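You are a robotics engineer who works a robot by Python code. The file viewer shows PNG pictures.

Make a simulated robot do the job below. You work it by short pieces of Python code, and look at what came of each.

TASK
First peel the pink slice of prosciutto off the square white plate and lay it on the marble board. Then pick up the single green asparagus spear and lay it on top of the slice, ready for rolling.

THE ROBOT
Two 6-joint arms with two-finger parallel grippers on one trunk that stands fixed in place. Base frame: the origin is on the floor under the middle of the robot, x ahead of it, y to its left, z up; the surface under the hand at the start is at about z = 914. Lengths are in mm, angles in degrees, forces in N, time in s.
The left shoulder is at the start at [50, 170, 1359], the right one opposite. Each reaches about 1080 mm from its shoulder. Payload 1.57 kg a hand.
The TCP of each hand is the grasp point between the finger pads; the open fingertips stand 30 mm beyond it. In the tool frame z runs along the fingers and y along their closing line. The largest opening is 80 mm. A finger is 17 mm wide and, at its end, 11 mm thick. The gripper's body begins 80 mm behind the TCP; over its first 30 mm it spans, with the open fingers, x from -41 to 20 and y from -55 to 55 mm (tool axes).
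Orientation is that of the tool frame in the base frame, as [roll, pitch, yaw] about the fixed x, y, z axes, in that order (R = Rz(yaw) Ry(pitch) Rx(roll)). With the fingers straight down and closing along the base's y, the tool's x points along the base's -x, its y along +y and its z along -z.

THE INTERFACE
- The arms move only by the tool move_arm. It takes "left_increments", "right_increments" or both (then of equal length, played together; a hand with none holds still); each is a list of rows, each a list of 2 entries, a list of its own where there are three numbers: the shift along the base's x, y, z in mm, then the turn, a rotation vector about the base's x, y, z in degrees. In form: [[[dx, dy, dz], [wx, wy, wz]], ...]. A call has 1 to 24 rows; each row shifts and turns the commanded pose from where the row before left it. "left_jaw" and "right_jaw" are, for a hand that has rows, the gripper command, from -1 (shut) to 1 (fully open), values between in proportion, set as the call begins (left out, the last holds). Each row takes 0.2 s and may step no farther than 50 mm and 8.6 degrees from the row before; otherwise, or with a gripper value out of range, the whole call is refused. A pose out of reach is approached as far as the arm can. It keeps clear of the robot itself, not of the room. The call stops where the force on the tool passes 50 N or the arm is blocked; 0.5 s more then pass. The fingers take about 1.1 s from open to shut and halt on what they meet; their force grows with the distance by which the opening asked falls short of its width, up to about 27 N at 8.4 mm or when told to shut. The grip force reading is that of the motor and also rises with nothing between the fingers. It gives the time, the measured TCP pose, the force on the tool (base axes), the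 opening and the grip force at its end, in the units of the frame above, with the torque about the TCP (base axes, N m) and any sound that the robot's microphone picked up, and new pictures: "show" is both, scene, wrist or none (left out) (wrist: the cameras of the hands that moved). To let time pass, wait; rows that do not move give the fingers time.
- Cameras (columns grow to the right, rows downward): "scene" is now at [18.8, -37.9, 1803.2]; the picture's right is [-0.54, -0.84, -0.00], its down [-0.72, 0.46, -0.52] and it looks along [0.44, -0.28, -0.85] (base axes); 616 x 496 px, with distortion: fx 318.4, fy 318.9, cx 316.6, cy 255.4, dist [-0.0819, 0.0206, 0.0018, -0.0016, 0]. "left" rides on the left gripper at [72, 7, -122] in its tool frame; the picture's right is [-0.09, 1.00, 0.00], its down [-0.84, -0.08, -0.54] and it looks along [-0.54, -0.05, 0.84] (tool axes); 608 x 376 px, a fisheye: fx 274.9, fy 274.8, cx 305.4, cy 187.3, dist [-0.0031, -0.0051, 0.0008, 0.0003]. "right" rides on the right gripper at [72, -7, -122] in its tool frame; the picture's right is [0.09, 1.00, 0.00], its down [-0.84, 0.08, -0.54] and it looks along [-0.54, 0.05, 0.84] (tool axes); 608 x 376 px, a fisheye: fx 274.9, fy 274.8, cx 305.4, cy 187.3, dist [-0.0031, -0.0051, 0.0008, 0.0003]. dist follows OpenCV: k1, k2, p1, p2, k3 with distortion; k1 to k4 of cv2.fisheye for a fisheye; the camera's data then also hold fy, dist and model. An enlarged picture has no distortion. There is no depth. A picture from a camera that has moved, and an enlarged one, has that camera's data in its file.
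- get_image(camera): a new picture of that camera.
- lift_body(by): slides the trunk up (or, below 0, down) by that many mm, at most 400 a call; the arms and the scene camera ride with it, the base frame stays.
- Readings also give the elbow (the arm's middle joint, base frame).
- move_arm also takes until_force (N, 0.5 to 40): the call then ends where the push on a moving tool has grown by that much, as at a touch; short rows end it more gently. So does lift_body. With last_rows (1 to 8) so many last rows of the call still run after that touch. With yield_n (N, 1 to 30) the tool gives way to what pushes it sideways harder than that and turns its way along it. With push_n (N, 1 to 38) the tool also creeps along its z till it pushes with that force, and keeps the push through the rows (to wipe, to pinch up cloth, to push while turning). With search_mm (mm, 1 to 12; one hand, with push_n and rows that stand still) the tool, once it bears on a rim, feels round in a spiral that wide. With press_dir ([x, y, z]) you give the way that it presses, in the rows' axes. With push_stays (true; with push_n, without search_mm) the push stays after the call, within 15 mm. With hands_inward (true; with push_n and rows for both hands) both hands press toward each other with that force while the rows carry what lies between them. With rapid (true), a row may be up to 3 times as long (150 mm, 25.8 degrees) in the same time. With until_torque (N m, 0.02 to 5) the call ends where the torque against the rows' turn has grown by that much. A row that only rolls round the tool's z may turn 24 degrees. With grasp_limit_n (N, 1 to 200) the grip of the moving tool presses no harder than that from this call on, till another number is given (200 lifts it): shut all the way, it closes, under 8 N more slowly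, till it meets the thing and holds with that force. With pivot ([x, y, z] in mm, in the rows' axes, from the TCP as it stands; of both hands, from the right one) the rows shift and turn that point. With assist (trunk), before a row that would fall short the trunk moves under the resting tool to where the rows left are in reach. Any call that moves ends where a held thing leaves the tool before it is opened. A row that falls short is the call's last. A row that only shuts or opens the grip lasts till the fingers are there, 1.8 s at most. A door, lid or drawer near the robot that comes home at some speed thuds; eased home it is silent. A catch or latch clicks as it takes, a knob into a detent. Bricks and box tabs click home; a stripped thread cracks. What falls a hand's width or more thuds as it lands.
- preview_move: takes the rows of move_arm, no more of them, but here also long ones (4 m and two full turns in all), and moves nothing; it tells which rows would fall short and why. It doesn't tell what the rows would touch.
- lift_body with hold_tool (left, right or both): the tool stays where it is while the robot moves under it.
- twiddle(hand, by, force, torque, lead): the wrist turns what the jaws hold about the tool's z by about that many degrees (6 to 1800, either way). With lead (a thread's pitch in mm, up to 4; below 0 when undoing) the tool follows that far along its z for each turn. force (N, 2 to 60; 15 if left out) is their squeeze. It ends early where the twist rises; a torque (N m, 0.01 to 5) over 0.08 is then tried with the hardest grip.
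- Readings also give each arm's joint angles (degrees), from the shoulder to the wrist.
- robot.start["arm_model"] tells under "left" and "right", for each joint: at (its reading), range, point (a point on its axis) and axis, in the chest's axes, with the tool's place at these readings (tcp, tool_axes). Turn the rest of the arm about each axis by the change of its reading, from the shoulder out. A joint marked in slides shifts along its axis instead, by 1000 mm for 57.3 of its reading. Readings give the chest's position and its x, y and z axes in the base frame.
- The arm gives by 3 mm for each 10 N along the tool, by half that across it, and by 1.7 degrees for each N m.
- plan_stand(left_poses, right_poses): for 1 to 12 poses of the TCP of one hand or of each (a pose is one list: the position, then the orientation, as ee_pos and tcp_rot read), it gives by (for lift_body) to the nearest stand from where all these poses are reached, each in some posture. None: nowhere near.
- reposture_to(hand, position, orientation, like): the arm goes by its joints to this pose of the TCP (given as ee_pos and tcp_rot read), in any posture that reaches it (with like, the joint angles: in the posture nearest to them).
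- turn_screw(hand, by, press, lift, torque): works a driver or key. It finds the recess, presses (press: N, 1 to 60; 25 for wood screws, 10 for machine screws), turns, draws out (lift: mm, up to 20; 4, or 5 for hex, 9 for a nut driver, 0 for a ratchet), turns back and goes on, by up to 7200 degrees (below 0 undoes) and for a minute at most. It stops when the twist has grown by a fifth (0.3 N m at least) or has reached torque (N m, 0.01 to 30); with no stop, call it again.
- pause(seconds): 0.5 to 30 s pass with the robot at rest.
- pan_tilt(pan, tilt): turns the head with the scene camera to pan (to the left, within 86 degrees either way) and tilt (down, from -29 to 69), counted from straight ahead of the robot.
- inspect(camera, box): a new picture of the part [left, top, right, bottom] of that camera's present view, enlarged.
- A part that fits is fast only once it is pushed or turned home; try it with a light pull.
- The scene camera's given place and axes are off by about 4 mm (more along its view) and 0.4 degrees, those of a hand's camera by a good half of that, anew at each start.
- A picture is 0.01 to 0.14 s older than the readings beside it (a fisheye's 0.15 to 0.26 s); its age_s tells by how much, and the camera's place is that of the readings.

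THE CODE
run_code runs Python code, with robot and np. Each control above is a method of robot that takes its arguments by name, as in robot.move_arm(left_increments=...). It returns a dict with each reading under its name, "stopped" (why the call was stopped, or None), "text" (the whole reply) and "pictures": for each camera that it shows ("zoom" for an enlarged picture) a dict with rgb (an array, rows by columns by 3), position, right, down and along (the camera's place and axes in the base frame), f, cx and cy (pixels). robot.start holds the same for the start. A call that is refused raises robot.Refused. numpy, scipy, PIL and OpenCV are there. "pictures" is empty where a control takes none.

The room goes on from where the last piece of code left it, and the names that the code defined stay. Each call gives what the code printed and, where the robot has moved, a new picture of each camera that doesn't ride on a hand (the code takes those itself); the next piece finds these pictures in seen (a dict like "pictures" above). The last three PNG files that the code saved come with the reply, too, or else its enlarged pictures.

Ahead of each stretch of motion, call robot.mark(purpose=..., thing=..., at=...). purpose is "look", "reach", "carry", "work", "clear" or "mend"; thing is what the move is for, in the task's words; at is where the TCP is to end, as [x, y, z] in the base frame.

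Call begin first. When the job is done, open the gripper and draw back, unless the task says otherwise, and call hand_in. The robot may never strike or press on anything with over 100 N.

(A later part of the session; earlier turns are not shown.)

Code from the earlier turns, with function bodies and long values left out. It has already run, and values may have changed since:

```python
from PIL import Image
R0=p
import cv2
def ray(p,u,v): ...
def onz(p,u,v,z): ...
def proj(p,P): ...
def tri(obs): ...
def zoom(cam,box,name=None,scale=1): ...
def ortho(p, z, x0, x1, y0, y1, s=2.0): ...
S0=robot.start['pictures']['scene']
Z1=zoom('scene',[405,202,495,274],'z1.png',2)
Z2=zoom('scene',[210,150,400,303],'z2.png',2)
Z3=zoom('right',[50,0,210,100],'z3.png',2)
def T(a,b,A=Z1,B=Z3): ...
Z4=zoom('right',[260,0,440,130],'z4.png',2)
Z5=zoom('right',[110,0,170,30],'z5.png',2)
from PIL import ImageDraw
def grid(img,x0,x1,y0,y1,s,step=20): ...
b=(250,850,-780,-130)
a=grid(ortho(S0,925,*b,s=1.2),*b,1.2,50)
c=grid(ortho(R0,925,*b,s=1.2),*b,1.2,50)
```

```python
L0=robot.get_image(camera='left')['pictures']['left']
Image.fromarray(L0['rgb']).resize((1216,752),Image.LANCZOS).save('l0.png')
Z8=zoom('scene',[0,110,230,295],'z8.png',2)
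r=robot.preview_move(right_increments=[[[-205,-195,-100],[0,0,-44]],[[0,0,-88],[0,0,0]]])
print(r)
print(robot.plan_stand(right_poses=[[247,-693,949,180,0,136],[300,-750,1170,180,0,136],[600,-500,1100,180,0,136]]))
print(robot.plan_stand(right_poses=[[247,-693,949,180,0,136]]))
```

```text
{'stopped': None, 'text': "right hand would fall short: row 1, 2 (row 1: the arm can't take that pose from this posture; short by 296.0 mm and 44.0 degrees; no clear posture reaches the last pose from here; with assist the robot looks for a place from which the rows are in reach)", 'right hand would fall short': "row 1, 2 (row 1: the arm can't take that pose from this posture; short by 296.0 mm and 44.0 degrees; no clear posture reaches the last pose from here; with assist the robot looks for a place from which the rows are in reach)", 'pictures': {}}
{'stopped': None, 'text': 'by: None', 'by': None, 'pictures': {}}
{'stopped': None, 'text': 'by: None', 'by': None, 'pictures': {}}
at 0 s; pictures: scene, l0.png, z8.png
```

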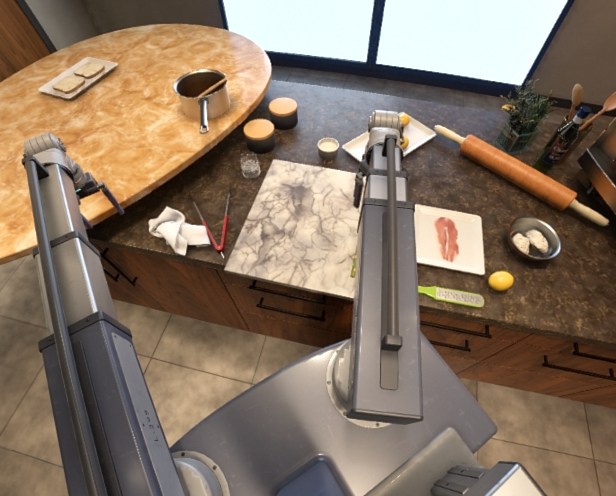

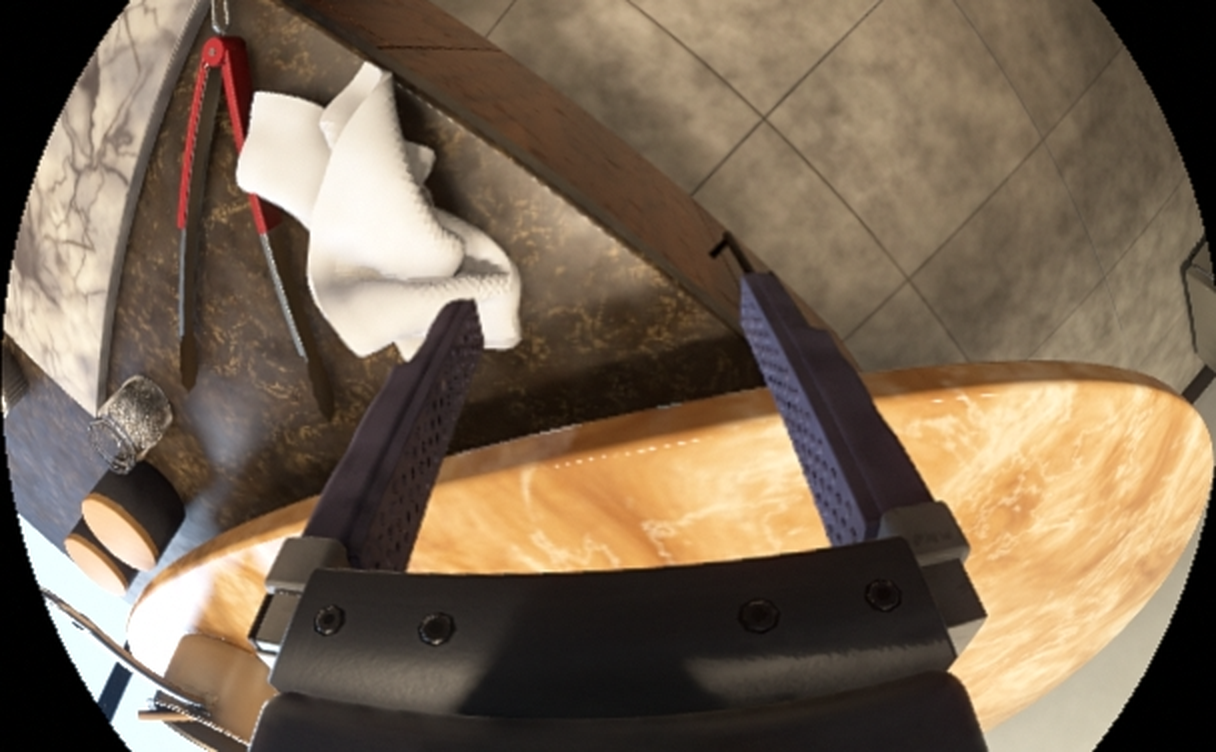

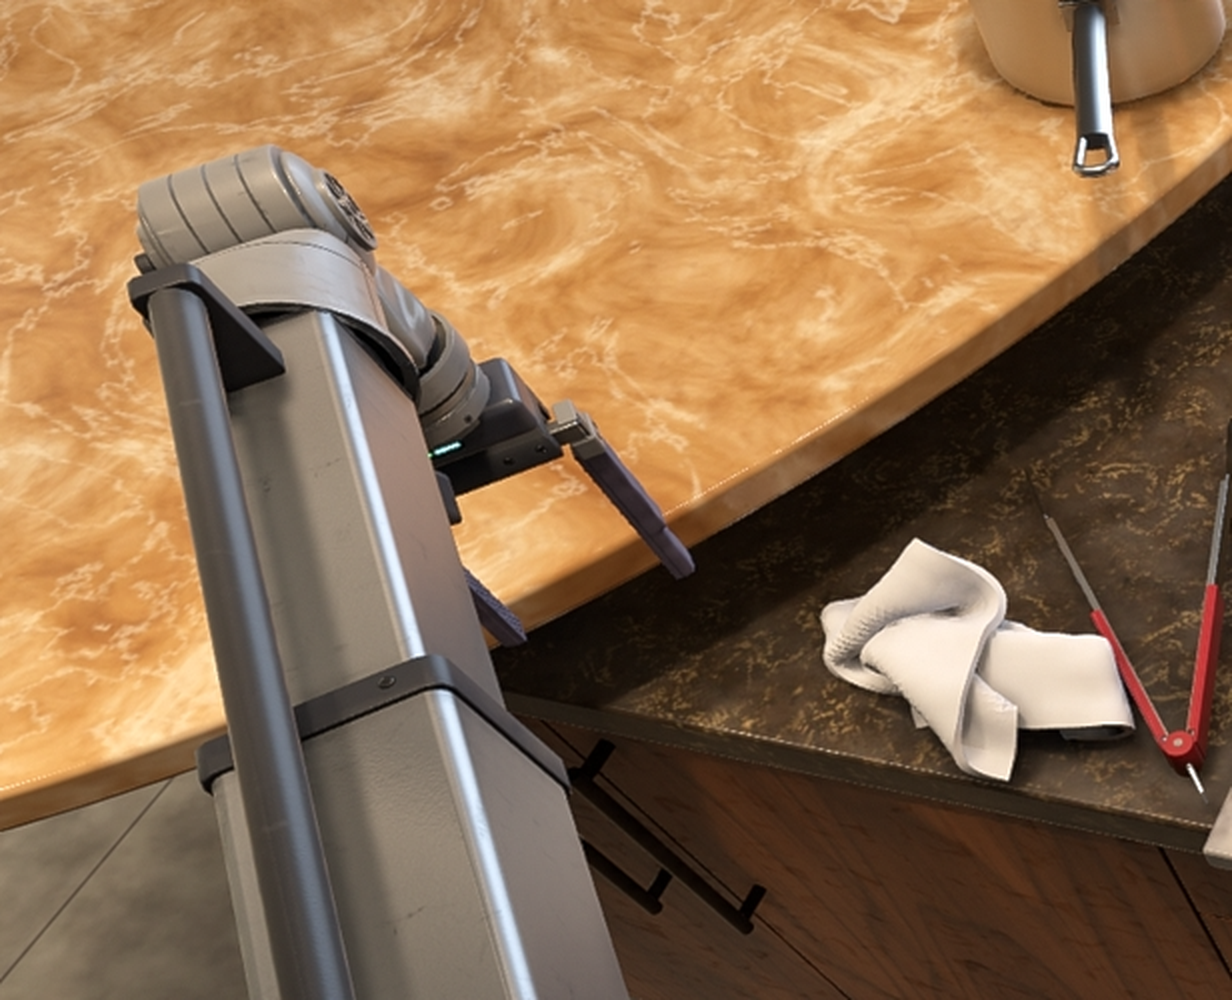

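```python
def pv(**k): print(k,'->',robot.preview_move(**k)['text'])
pv(right_increments=[[[-205,-195,0],[0,0,-44]]])
pv(right_increments=[[[-205,-195,0],[0,0,0]]])
pv(right_increments=[[[0,0,-20],[0,0,0]]])
pv(right_increments=[[[0,0,-50],[0,0,0]]])
pv(right_increments=[[[0,0,-100],[0,0,0]]])
pv(right_increments=[[[0,0,-180],[0,0,0]]])
pv(right_increments=[[[0,0,-180],[0,0,0]]],left_increments=[[[0,0,-180],[0,0,0]]])
pv(right_increments=[[[0,0,-20],[0,0,0]]],left_increments=[[[0,0,-20],[0,0,0]]])
for P in ([452,-498,1137,180,0,180],[452,-498,1037,180,0,180],[452,-498,950,180,0,180],[247,-693,1137,180,0,136],[247,-693,1037,180,0,136],[247,-693,987,180,0,136],[247,-693,957,180,0,136],[247,-693,937,180,0,136]):
    print(P,robot.plan_stand(right_poses=[P])['text'])
```

```text
{'right_increments': [[[-205, -195, 0], [0, 0, -44]]]} -> every row is in reach
{'right_increments': [[[-205, -195, 0], [0, 0, 0]]]} -> every row is in reach
{'right_increments': [[[0, 0, -20], [0, 0, 0]]]} -> right hand would fall short: row 1 (row 1: the arm can't take that pose from this posture; short by 20.0 mm and 0.0 degrees; no clear posture reaches the last pose from here; with assist the robot looks for a place from which the rows are in reach)
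{'right_increments': [[[0, 0, -50], [0, 0, 0]]]} -> right hand would fall short: row 1 (row 1: the arm can't take that pose from this posture; short by 49.0 mm and 0.0 degrees; the last pose is in reach with the trunk moved by -50.0 mm; with assist the robot looks for a place from which the rows are in reach)
{'right_increments': [[[0, 0, -100], [0, 0, 0]]]} -> right hand would fall short: row 1 (row 1: the arm can't take that pose from this posture; short by 99.0 mm and 0.0 degrees; the last pose is in reach with the trunk moved by -100.0 mm; with assist the robot looks for a place from which the rows are in reach)
{'right_increments': [[[0, 0, -180], [0, 0, 0]]]} -> right hand would fall short: row 1 (row 1: the arm can't take that pose from this posture; short by 179.0 mm and 0.0 degrees; no clear posture reaches the last pose from here; with assist the robot looks for a place from which the rows are in reach)
{'right_increments': [[[0, 0, -180], [0, 0, 0]]], 'left_increments': [[[0, 0, -180], [0, 0, 0]]]} -> left hand would fall short: row 1 (row 1: the arm can't take that pose from this posture; short by 179.0 mm and 0.0 degrees; no clear posture reaches the last pose from here; with assist the robot looks for a place from which the rows are in reach)
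right hand would fall short: row 1 (row 1: the arm can't take that pose from this posture; short by 179.0 mm and 0.0 degrees; no clear posture reaches the last pose from here; with assist the robot looks for a place from which the rows are in reach)
{'right_increments': [[[0, 0, -20], [0, 0, 0]]], 'left_increments': [[[0, 0, -20], [0, 0, 0]]]} -> left hand would fall short: row 1 (row 1: the arm can't take that pose from this posture; short by 20.0 mm and 0.0 degrees; no clear posture reaches the last pose from here; with assist the robot looks for a place from which the rows are in reach)
right hand would fall short: row 1 (row 1: the arm can't take that pose from this posture; short by 20.0 mm and 0.0 degrees; no clear posture reaches the last pose from here; with assist the robot looks for a place from which the rows are in reach)
[452, -498, 1137, 180, 0, 180] by: None
[452, -498, 1037, 180, 0, 180] by: None
[452, -498, 950, 180, 0, 180] by: None
[247, -693, 1137, 180, 0, 136] by: None
[247, -693, 1037, 180, 0, 136] by: None
[247, -693, 987, 180, 0, 136] by: None
[247, -693, 957, 180, 0, 136] by: None
[247, -693, 937, 180, 0, 136] by: None
at 0 s; pictures: scene
```

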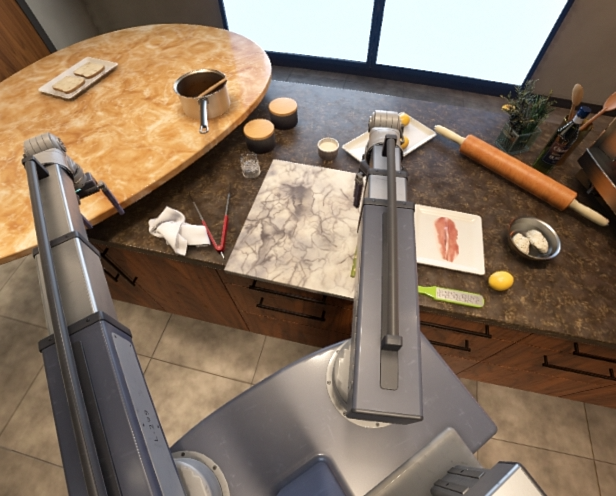

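```python
h=lambda a:((a[0]+.5)/2-.5,(a[1]+.5)/2-.5)
print('tongs pivot',tri([(L0,*h((216,51))),(Z8,*h((1178,742)))]))
print('cloth corner',tri([(L0,*h((520,346))),(Z8,*h((822,612)))]))
for q in [(400,80),(550,188),(700,300)]: print('counter edge',onz(L0,*h(q),914))
for q in [(520,346),(518,270),(435,150)]: print('cloth',onz(L0,*h(q),925))
for q in [(560,703),(900,772),(1190,830)]: print('counter edge scene',onz(Z8,*h(q),914))
for z in (980,1010,1040,1070):
    print(z,[onz(L0,*h(q),z)[:2] for q in [(450,482),(600,447),(760,415),(900,397)]],[onz(Z8,*h(q),z)[:2] for q in [(850,410),(700,497),(520,596),(200,727)]])
b=(600,1000,-50,350)
a=grid(ortho(L0,914,*b,s=2),*b,2,50);a.save('o3.png')
```

```text
tongs pivot (array([655.3, -70.6, 944.5]), [0.562629747904964, 0.5626297479049881])
cloth corner (array([900.7,  96.3, 933.2]), [0.26597932766595245, 0.26597932766608506])
counter edge [712.1  44.9 914. ]
counter edge [798.5 130.  914. ]
counter edge [886.4 222.5 914. ]
cloth [905.   94.5 925. ]
cloth [848.1 103.  925. ]
cloth [761.1  63.6 925. ]
counter edge scene [939.8 276.5 914. ]
counter edge scene [757.3  95.8 914. ]
counter edge scene [609.9 -50.9 914. ]
980 [array([980.6,  34.9]), array([955.6, 146.7]), array([939.7, 252.6]), array([936.3, 354.4])] [array([1026.5,   15.6]), array([1000.4,  130.4]), array([976.5, 255.9]), array([975.9, 450.5])]
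1010 [array([952.6,  50.1]), array([930.4, 149.9]), array([916.2, 244.3]), array([913.1, 335.2])] [array([989.7,  13.7]), array([964.6, 124.2]), array([941.6, 245.2]), array([941. , 432.7])]
1040 [array([924.7,  65.4]), array([905.1, 153. ]), array([892.6, 236. ]), array([889.9, 315.9])] [array([953. ,  11.7]), array([928.9, 118.1]), array([906.7, 234.5]), array([906.1, 414.9])]
1070 [array([896.7,  80.6]), array([879.8, 156.2]), array([869.1, 227.8]), array([866.8, 296.6])] [array([916.3,   9.8]), array([893.1, 112. ]), array([871.8, 223.8]), array([871.2, 397.1])]
at 0 s; pictures: o3.png
```

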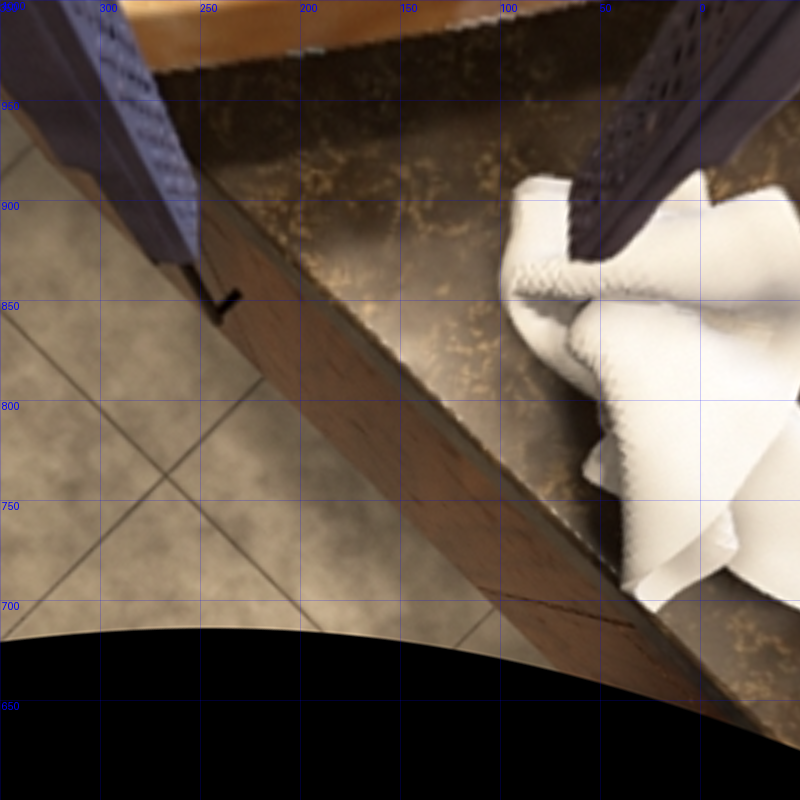

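```python
from scipy.spatial.transform import Rotation as Ro
def Rof(rpy): return Ro.from_euler('xyz',rpy,degrees=True)
def rows_from(p0,R0_,poses):
    rows=[];p=np.array(p0,float);R=R0_
    for P,Q in poses:
        rows.append([list(map(float,np.array(P)-p)),list(map(float,(Q*R.inv()).as_rotvec(degrees=True)))]);p=np.array(P,float);R=Q
    return rows
def ease(n):
    t=np.arange(1,n+1)/n;return t*t*(3-2*t)
def Rdown(dirdeg): # tool -x along dirdeg
    return Rof([180,0,dirdeg+180])
def Rtilt(theta,phi,spin=0):
    # tool z leans by theta toward the bearing phi, tool +x lies toward phi/up; then spin about the tool z
    base=Rof([180,0,phi]);ax=np.array([np.sin(np.radians(phi)),-np.cos(np.radians(phi)),0])
    return Ro.from_rotvec(ax*np.radians(theta))*base*Ro.from_rotvec([0,0,np.radians(spin)])
SH=np.array([50.,-170.])
def joints(tip,R):
    z=R.as_matrix()[:,2];w=np.array(tip)-250*z;d=w[:2]-SH;r=np.linalg.norm(d);a=np.array([*(d/r),0])
    return r,np.degrees(np.arctan2(d[1],d[0])),np.degrees(np.arccos(z@a)),w
u=np.array([np.cos(np.radians(-44)),np.sin(np.radians(-44)),0])
G=np.array([245,-694,919.])
for s,hh in [(0,0),(8,8),(18,18),(30,30),(45,45),(60,60),(80,80),(120,120),(160,160),(160,200),(160,230)]:
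    th=np.degrees(np.arccos(1-hh/250));tip=G+u*s+[0,0,hh]
    for phi in np.arange(133,300,1.):
        j=joints(tip,Rtilt(th,phi))
        if j[2]<111:break
    print(s,hh,round(th,1),phi,np.round(j[:3],1),j[3])
for tip in ([560,-330],[600,-300],[540,-280],[520,-330]):
    for phi in (225,240,250,260,270,300,315):
        print(tip,phi,np.round(joints([*tip,1130],Rtilt(78,phi))[:3],1))
```

```text
0 0 0.0 133.0 [559.1 -69.6  90. ] [ 245. -694. 1169.]
8 8 14.5 133.0 [624.9 -67.1 103.6] [ 293.5 -745.4 1169. ]
18 18 21.9 133.0 [662.8 -65.8 110.7] [ 321.5 -774.6 1169. ]
30 30 28.4 161.0 [669.8 -60.6 110.8] [ 378.9 -753.5 1169. ]
45 45 34.9 175.0 [677.6 -56.9 110.7] [ 419.9 -737.7 1169. ]
60 60 40.5 183.0 [686.1 -54.3 110.6] [ 450.4 -727.2 1169. ]
80 80 47.2 189.0 [701.1 -51.8 111. ] [ 483.6 -720.9 1169. ]
120 120 58.7 197.0 [729.9 -48.3 110.9] [ 535.5 -714.9 1169. ]
160 160 68.9 202.0 [759.7 -46.1 110.3] [ 576.3 -717.8 1169. ]
160 200 78.5 204.0 [756.2 -45.1 110.5] [ 583.9 -705.5 1169. ]
160 230 85.4 205.0 [753.6 -44.7 110.3] [ 585.9 -699.8 1169. ]
[560, -330] 225 [683.    1.1 134.8]
[560, -330] 240 [634.4   4.7 123.8]
[560, -330] 250 [597.7   6.7 116.1]
[560, -330] 260 [558.3   8.3 107.9]
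[560, -330] 270 [517.    9.4  99.2]
[560, -330] 300 [391.2   7.6  68.1]
[560, -330] 315 [337.3   2.2  48.3]
[600, -300] 225 [724.2   3.4 137. ]
[600, -300] 240 [677.2   6.9 126. ]
[600, -300] 250 [641.4   8.9 118.3]
[600, -300] 260 [602.7  10.6 110.1]
[600, -300] 270 [561.8  11.8 101.5]
[600, -300] 300 [435.5  10.8  71.3]
[600, -300] 315 [379.5   6.5  52.5]
[540, -280] 225 [665.9   5.4 138.9]
[540, -280] 240 [620.7   9.4 128.4]
[540, -280] 250 [586.   11.8 121. ]
[540, -280] 260 [548.3  13.8 113.3]
[540, -280] 270 [508.1  15.4 105. ]
[540, -280] 300 [381.6  15.5  75.8]
[540, -280] 315 [323.3  11.2  57.1]
[520, -330] 225 [643.    1.2 134.9]
[520, -330] 240 [594.5   5.  124.1]
[520, -330] 250 [558.    7.2 116.5]
[520, -330] 260 [518.8   9.  108.5]
[520, -330] 270 [477.5  10.2 100. ]
[520, -330] 300 [351.6   8.5  69. ]
[520, -330] 315 [297.4   2.5  48.6]
at 0 s; pictures: none, as the robot has not moved
```

```python
st=robot.start
def show(r):
    print('stopped',r['stopped'],{k:r[k] for k in r if k.startswith('right_') and 'elbow' not in k or k in('time_s','chest position','left_ee_pos','left_wrist_force') or 'sound' in k})
p0=np.array(st['right_ee_pos']);Q0=Rof(st['right_tcp_rot'])
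p1=np.array([245,-694,p0[2]]);e=ease(10)
poses=[(p0+(p1-p0)*t,Ro.from_rotvec([0,0,-46.9*t],degrees=True)*Q0) for t in e]
rows=rows_from(p0,Q0,poses)
de=np.diff(np.r_[0,e]);lrows=[[[float(-60*d),0,0],[0,0,0]] for d in de]
t=robot.preview_move(right_increments=rows,left_increments=lrows)['text'];print(t)
if t.startswith('every'):
    robot.mark(purpose='reach',thing='pink slice of prosciutto',at=[245,-694,950])
    r=robot.move_arm(right_increments=rows,left_increments=lrows,right_jaw=-0.15,show='wrist');print(r['text'])
    R1=robot.get_image(camera='right')['pictures']['right']
    Image.fromarray(R1['rgb']).resize((1216,752),Image.LANCZOS).save('r1.png')
    c=proj(R1,[250,-699,922])[0];print(c)
    A1=zoom('right',[int(c[0]-45),int(c[1]-45),int(c[0]+45),int(c[1]+45)],'a1.png',2)
```

```text
every row is in reach
time_s: 3.1
left_ee_pos: [732.7, 169.0, 1137.5]
left_tcp_rot: [179.9, 0.0, -180.0]
left_wrist_force: [0.3, 0.3, 0.5]
left_ft_torque: [0.0, 0.02, 0.01]
left_finger_gap: 80.0
left_finger_force: 0.1
left_joint angles: [0.0, 0.0, 7.0, 9.1, 0.0, -90.0, 0.0]
left_elbow: [631.3, 171.9, 1357.5]
right_ee_pos: [244.3, -692.1, 1136.4]
right_tcp_rot: [179.8, 0.2, 133.4]
right_wrist_force: [0.2, -1.3, 0.8]
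right_ft_torque: [0.04, 0.02, 0.01]
right_finger_gap: 33.6
right_finger_force: 0.0
right_joint angles: [69.5, 0.0, 4.5, 4.5, 0.1, -89.8, -22.9]
right_elbow: [208.6, -598.1, 1359.6]
left joints allow a turn about the tool's z of: [170.0, -170.0]
right joints allow a turn about the tool's z of: [190.0, -150.0]
trunk travel left (down, up): [-864.0, 106.0]
chest position: [0.1, -1.0, 1356.9]
chest axes: [[1.0, 0.0, -0.0002], [0.0, 1.0, 0.0007], [0.0002, -0.0007, 1.0]]
head pan, tilt: [-32.6, 58.6]
[303.5  94.7]
at 3 s; pictures: scene, r1.png, a1.png
```

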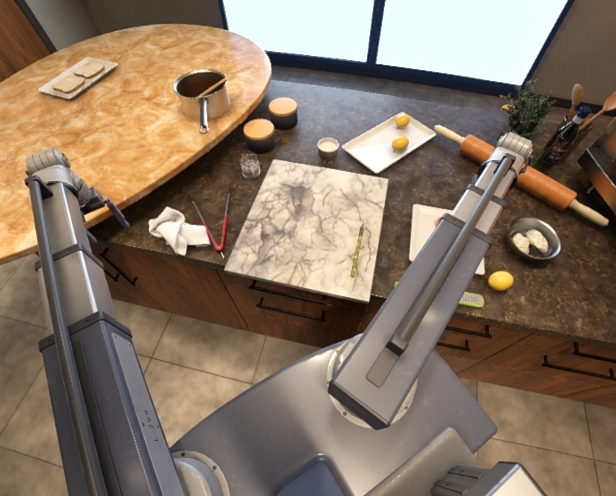

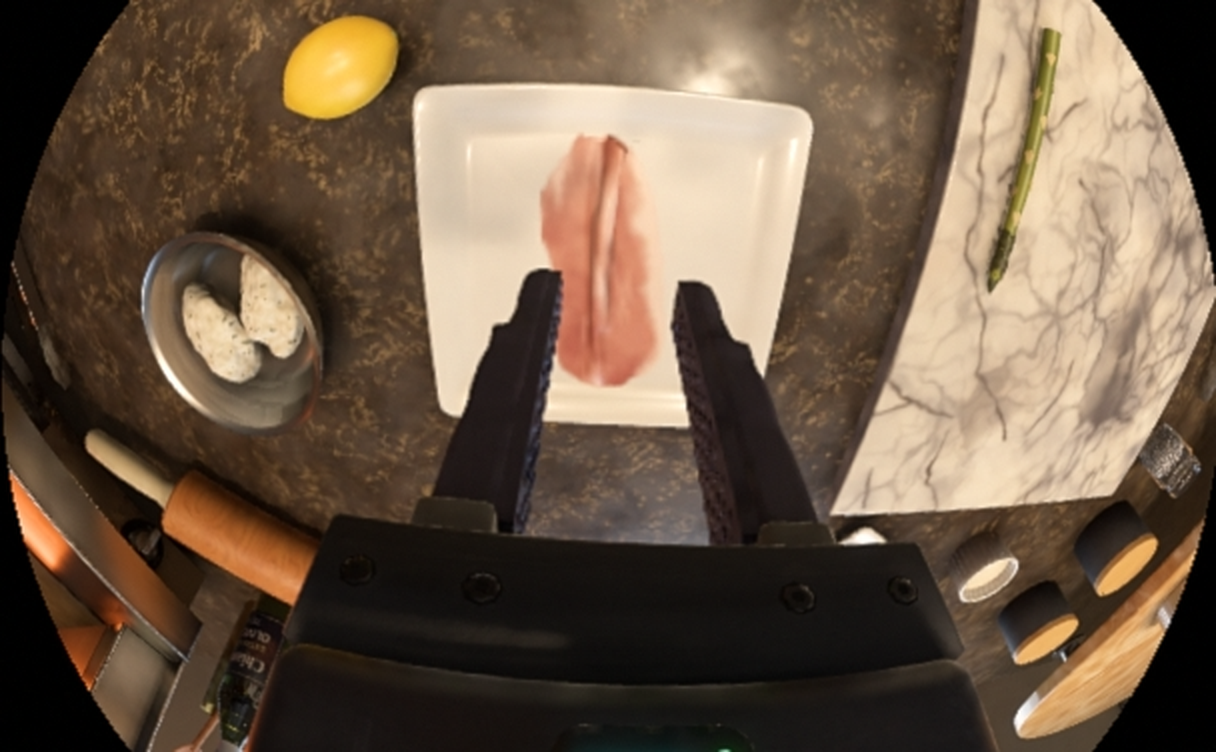

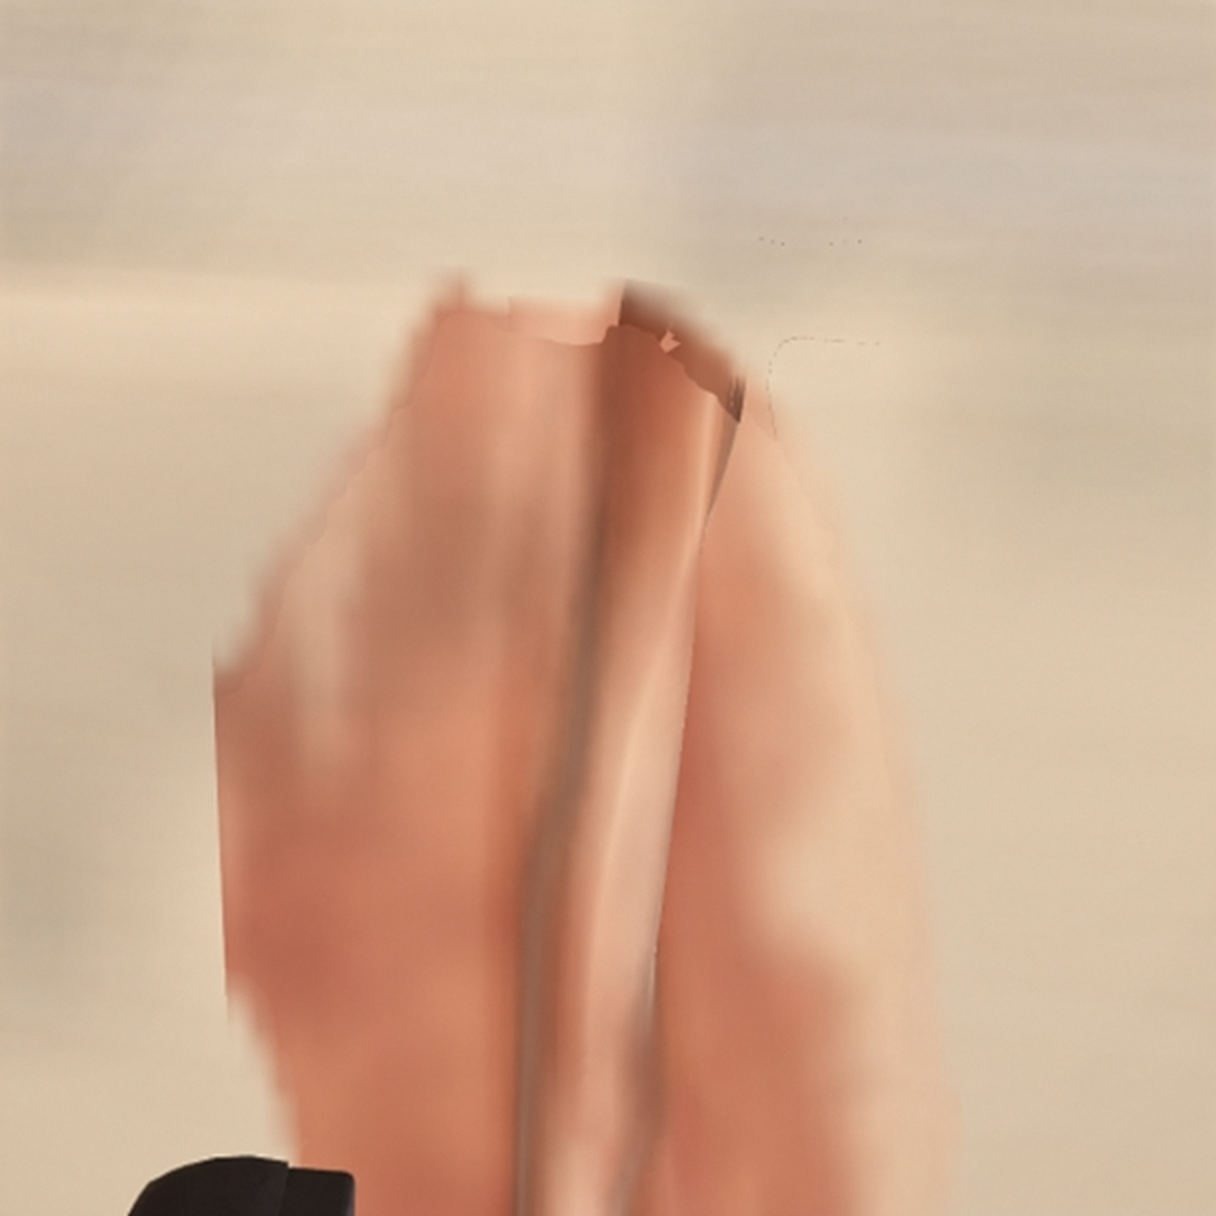

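```python
print('corner',T((213,655),(694,272),A1,Z3))
print('tip',T((455,272),(833,230),A1,Z3))
print('pleat base',T((624,282),(889,298),A1,Z3))
print('edge notch',T((228,1000),(654,412),A1,Z3))
print('pleat top',T((740,420),(866,400),A1,Z3),T((742,385),(905,385),A1,Z3))
def mark_fingers(im,b,s,pos,rpy,gap):
    d=ImageDraw.Draw(im);M=Rof(rpy).as_matrix();tip=np.array(pos)+30*M[:,2]
    for sg in(1,-1):
        pts=[tip+M[:,0]*a+M[:,1]*sg*c for a,c in((8.5,gap/2),(8.5,gap/2+11),(-8.5,gap/2+11),(-8.5,gap/2))]
        d.polygon([((b[3]-q[1])*s,(b[1]-q[0])*s) for q in pts],outline=(0,160,0))
b=(190,310,-760,-640)
a=grid(ortho(A1,921,*b,s=6),*b,6,10);mark_fingers(a,b,6,r['right_ee_pos'],r['right_tcp_rot'],33.6)
c=grid(ortho(Z3,921,*b,s=6),*b,6,10)
Image.fromarray(np.hstack([np.array(a),np.array(c)])).save('o1.png')
B1=zoom('scene',[300,205,420,302],'b1.png',2)
A2=zoom('right',[450,0,600,160],'a2.png',2)
```

```text
corner (array([ 223. , -730.7,  920.8]), array([1.2, 1.2]))
tip (array([ 213.4, -687.6,  923. ]), array([1.7, 1.7]))
pleat base (array([ 224.2, -675.5,  925.2]), array([1.2, 1.2]))
edge notch (array([ 249.2, -754.9,  921.1]), array([0.7, 0.7]))
pleat top (array([ 243.2, -678.5,  934.4]), array([6.7, 6.7])) (array([ 239.1, -673.7,  927.4]), array([2.4, 2.4]))
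at 3 s; pictures: o1.png, b1.png, a2.png
```

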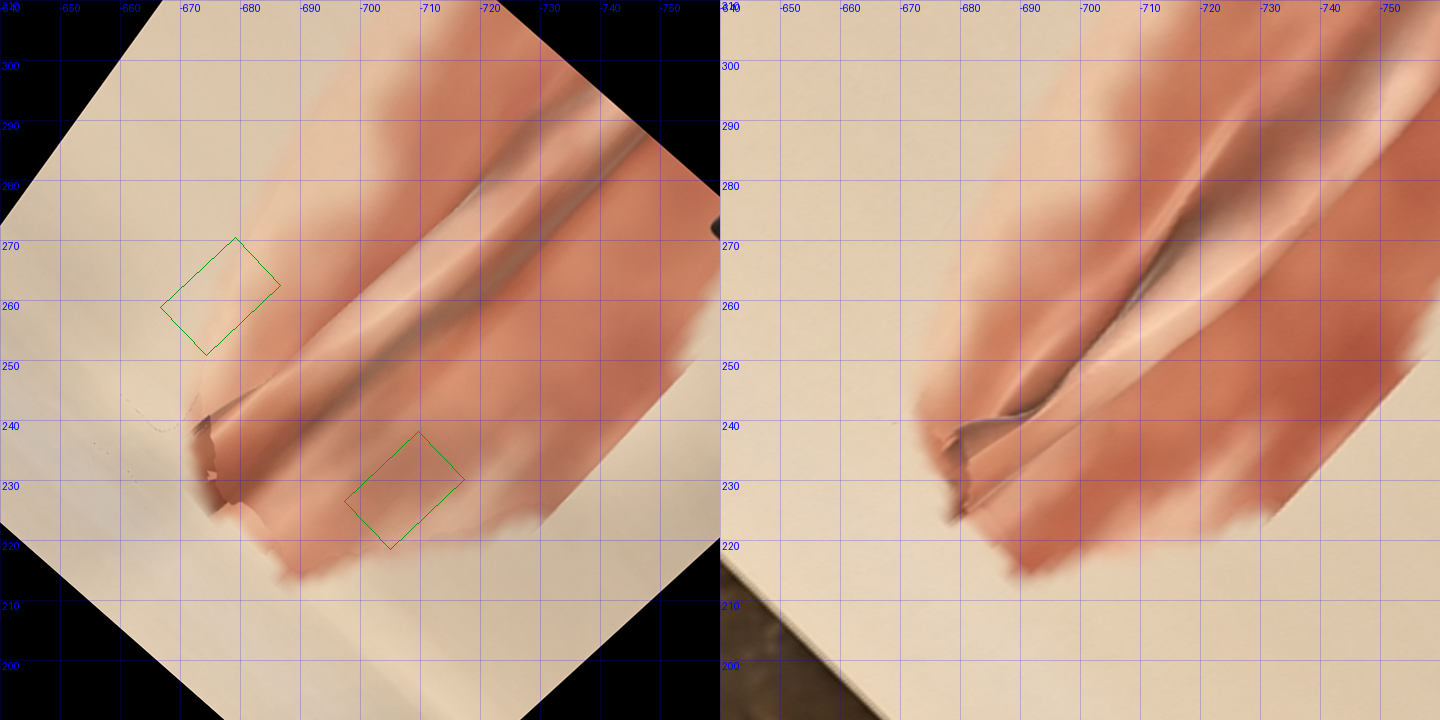

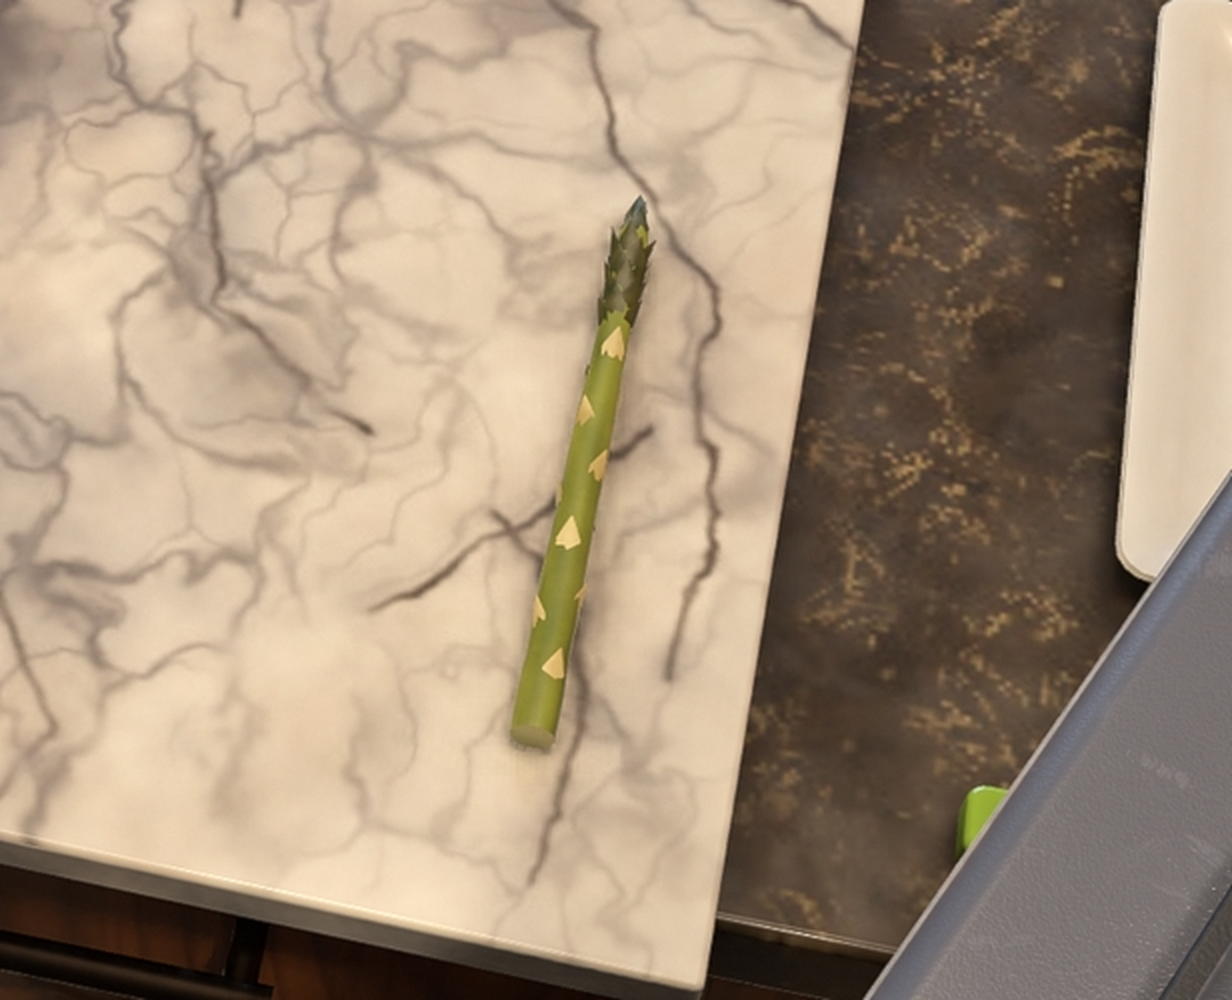

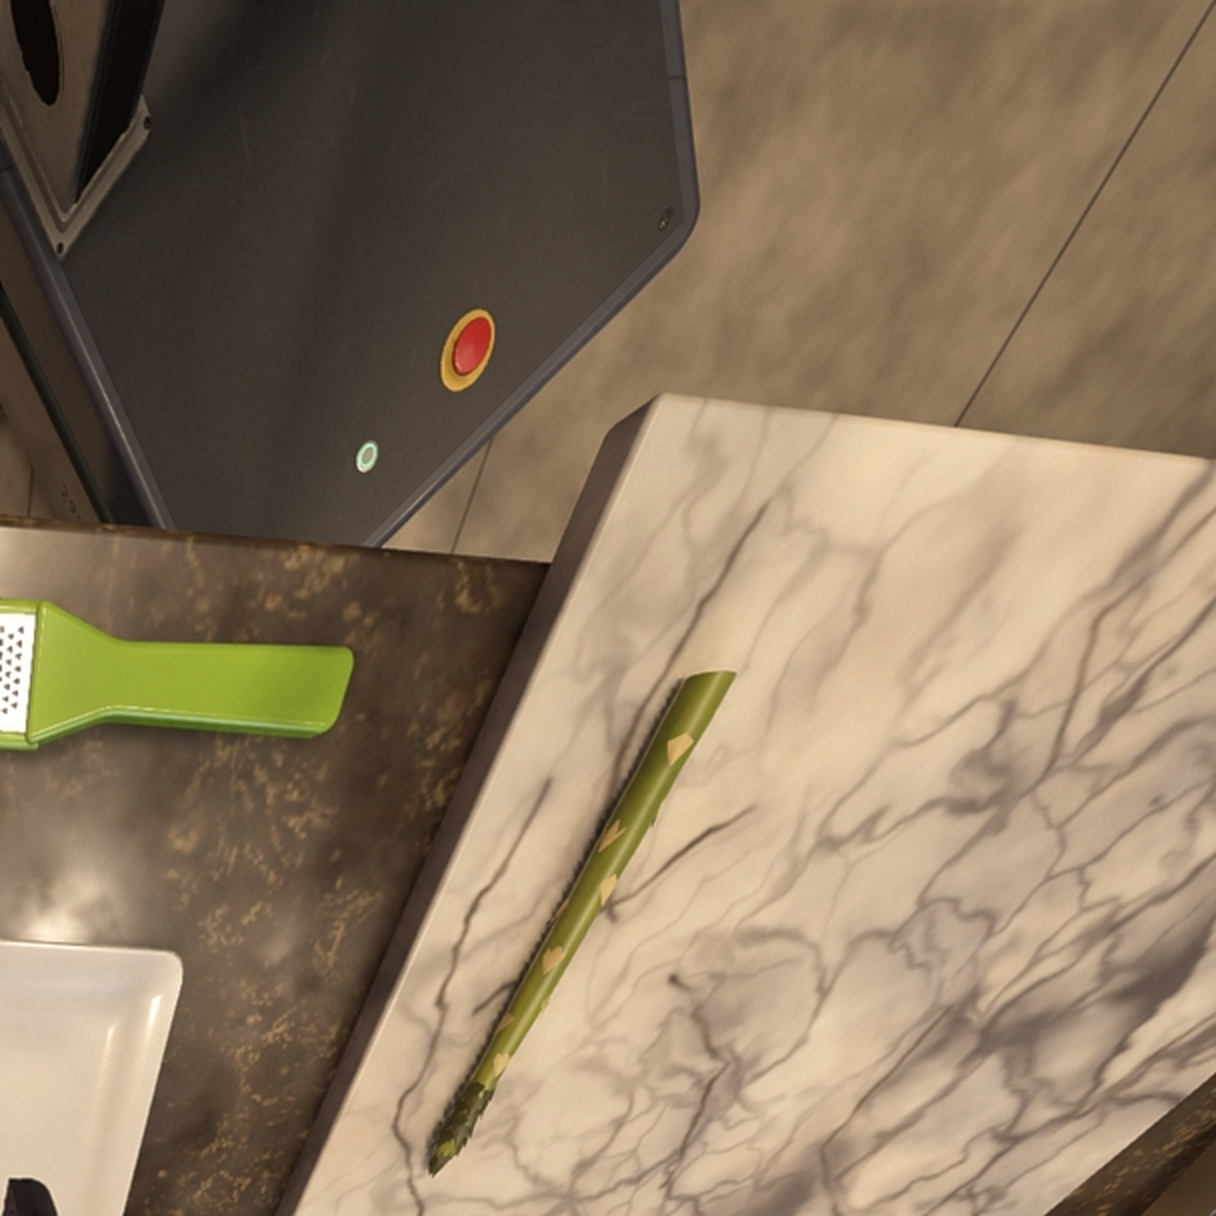

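```python
robot.mark(purpose='reach',thing='pink slice of prosciutto',at=[244,-692,951])
r=robot.lift_body(by=-168);show(r)
R2=robot.get_image(camera='right')['pictures']['right']
Image.fromarray(R2['rgb']).resize((1216,752),Image.LANCZOS).save('r1.png')
c=proj(R2,[247,-696,922])[0];print(c)
A3=zoom('right',[int(c[0]-75),int(c[1]-75),int(c[0]+75),int(c[1]+75)],'a1.png',2)
b=(190,310,-760,-640)
a=grid(ortho(A3,921,*b,s=6),*b,6,10);mark_fingers(a,b,6,r['right_ee_pos'],r['right_tcp_rot'],33.6)
c=grid(ortho(A1,921,*b,s=6),*b,6,10)
Image.fromarray(np.hstack([np.array(a),np.array(c)])).save('o1.png')
```

```text
stopped None {'time_s': 5.6, 'left_ee_pos': [731.8, 170.1, 970.8], 'left_wrist_force': [0.1, -0.2, -0.3], 'right_ee_pos': [245.5, -693.0, 970.6], 'right_tcp_rot': [179.9, 0.1, 133.4], 'right_wrist_force': [-0.4, 0.7, 0.7], 'right_ft_torque': [-0.01, 0.04, 0.02], 'right_finger_gap': 33.6, 'right_finger_force': 0.1, 'right_joint angles': [69.5, 0.0, 4.5, 4.5, 0.1, -89.8, -22.9], 'chest position': [-0.2, -1.3, 1190.3]}
[303.9 146.6]
at 6 s; pictures: scene, r1.png, a1.png, o1.png
```

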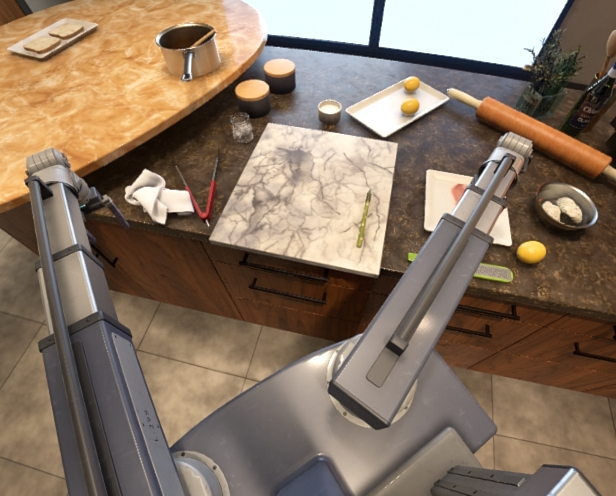

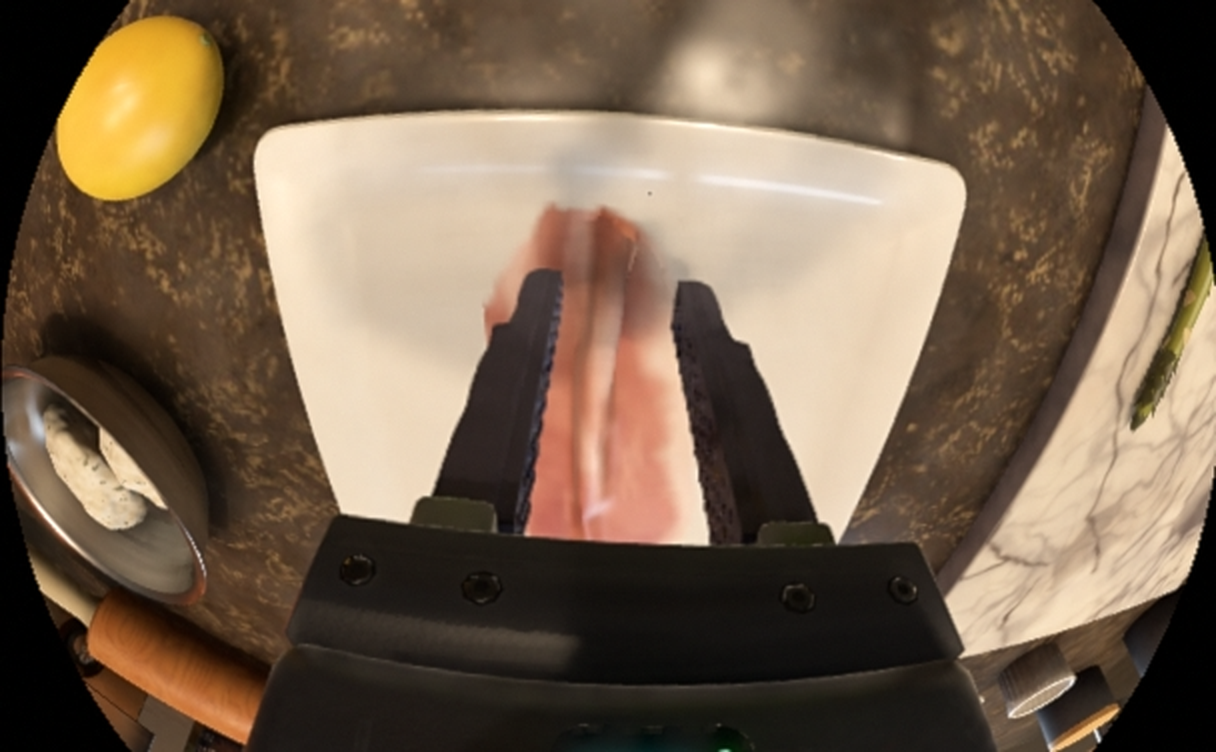

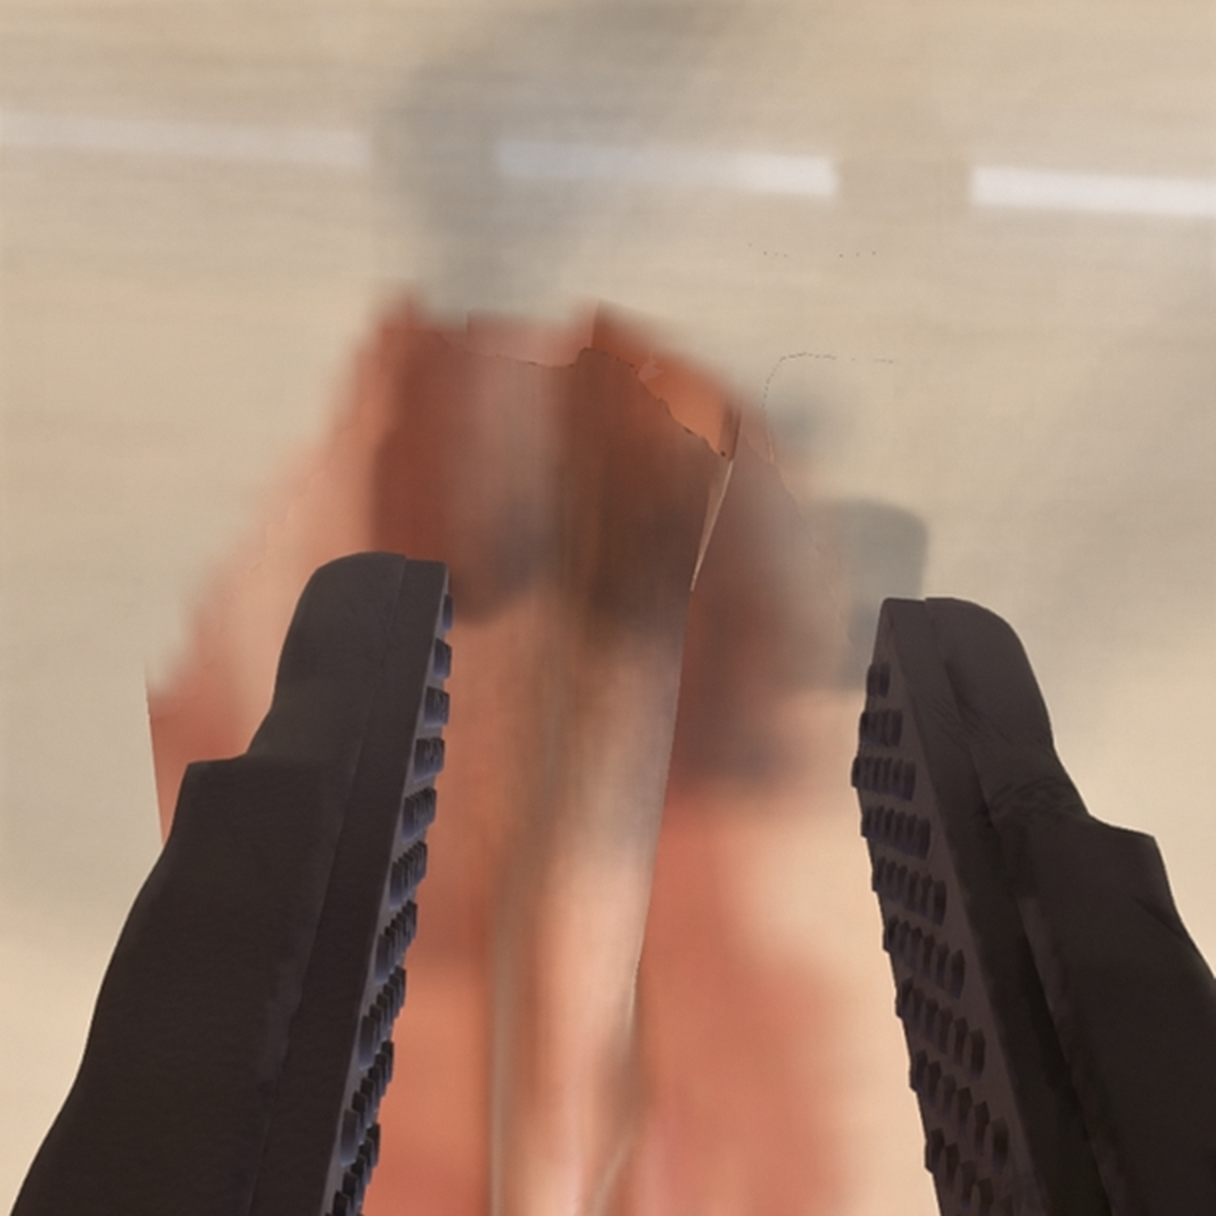

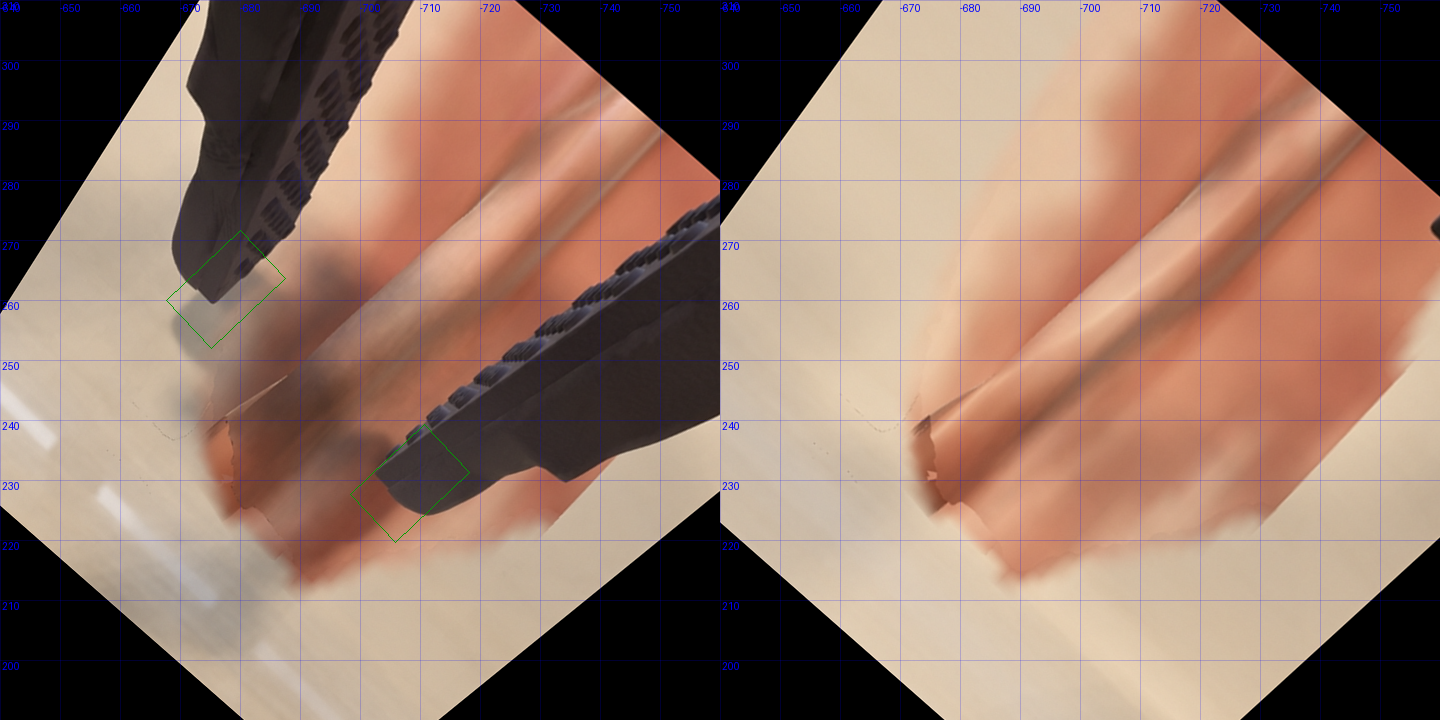

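```python
r=robot.lift_body(by=-21,until_force=2.0);print(r['text'])
A4=zoom('right',[229,72,379,222],'a1.png',2)
```

```text
time_s: 7.7
left_ee_pos: [732.1, 170.6, 950.0]
left_tcp_rot: [180.0, 0.0, -180.0]
left_wrist_force: [0.6, -0.1, 0.2]
left_ft_torque: [0.0, 0.01, 0.02]
left_finger_gap: 80.0
left_finger_force: 0.1
left_joint angles: [0.0, 0.0, 7.0, 9.1, 0.0, -90.0, 0.0]
left_elbow: [634.0, 169.7, 1170.8]
right_ee_pos: [244.9, -692.2, 949.7]
right_tcp_rot: [179.9, 0.2, 133.4]
right_wrist_force: [0.2, 0.9, 6.3]
right_ft_torque: [-0.03, 0.06, 0.01]
right_finger_gap: 33.6
right_finger_force: 0.1
right_joint angles: [69.5, 0.0, 4.5, 4.5, 0.1, -89.8, -22.9]
right_elbow: [209.6, -596.4, 1171.3]
trunk travel left (down, up): [-676.0, 294.0]
chest position: [0.1, -0.1, 1170.2]
chest axes: [[1.0, 0.0, 0.0], [0.0, 1.0, 0.0002], [0.0, -0.0002, 1.0]]
head pan, tilt: [-32.6, 58.6]
stopped: the force on the tool changed by as much as was asked; the commanded pose is now the measured one
at 8 s; pictures: scene, a1.png
```

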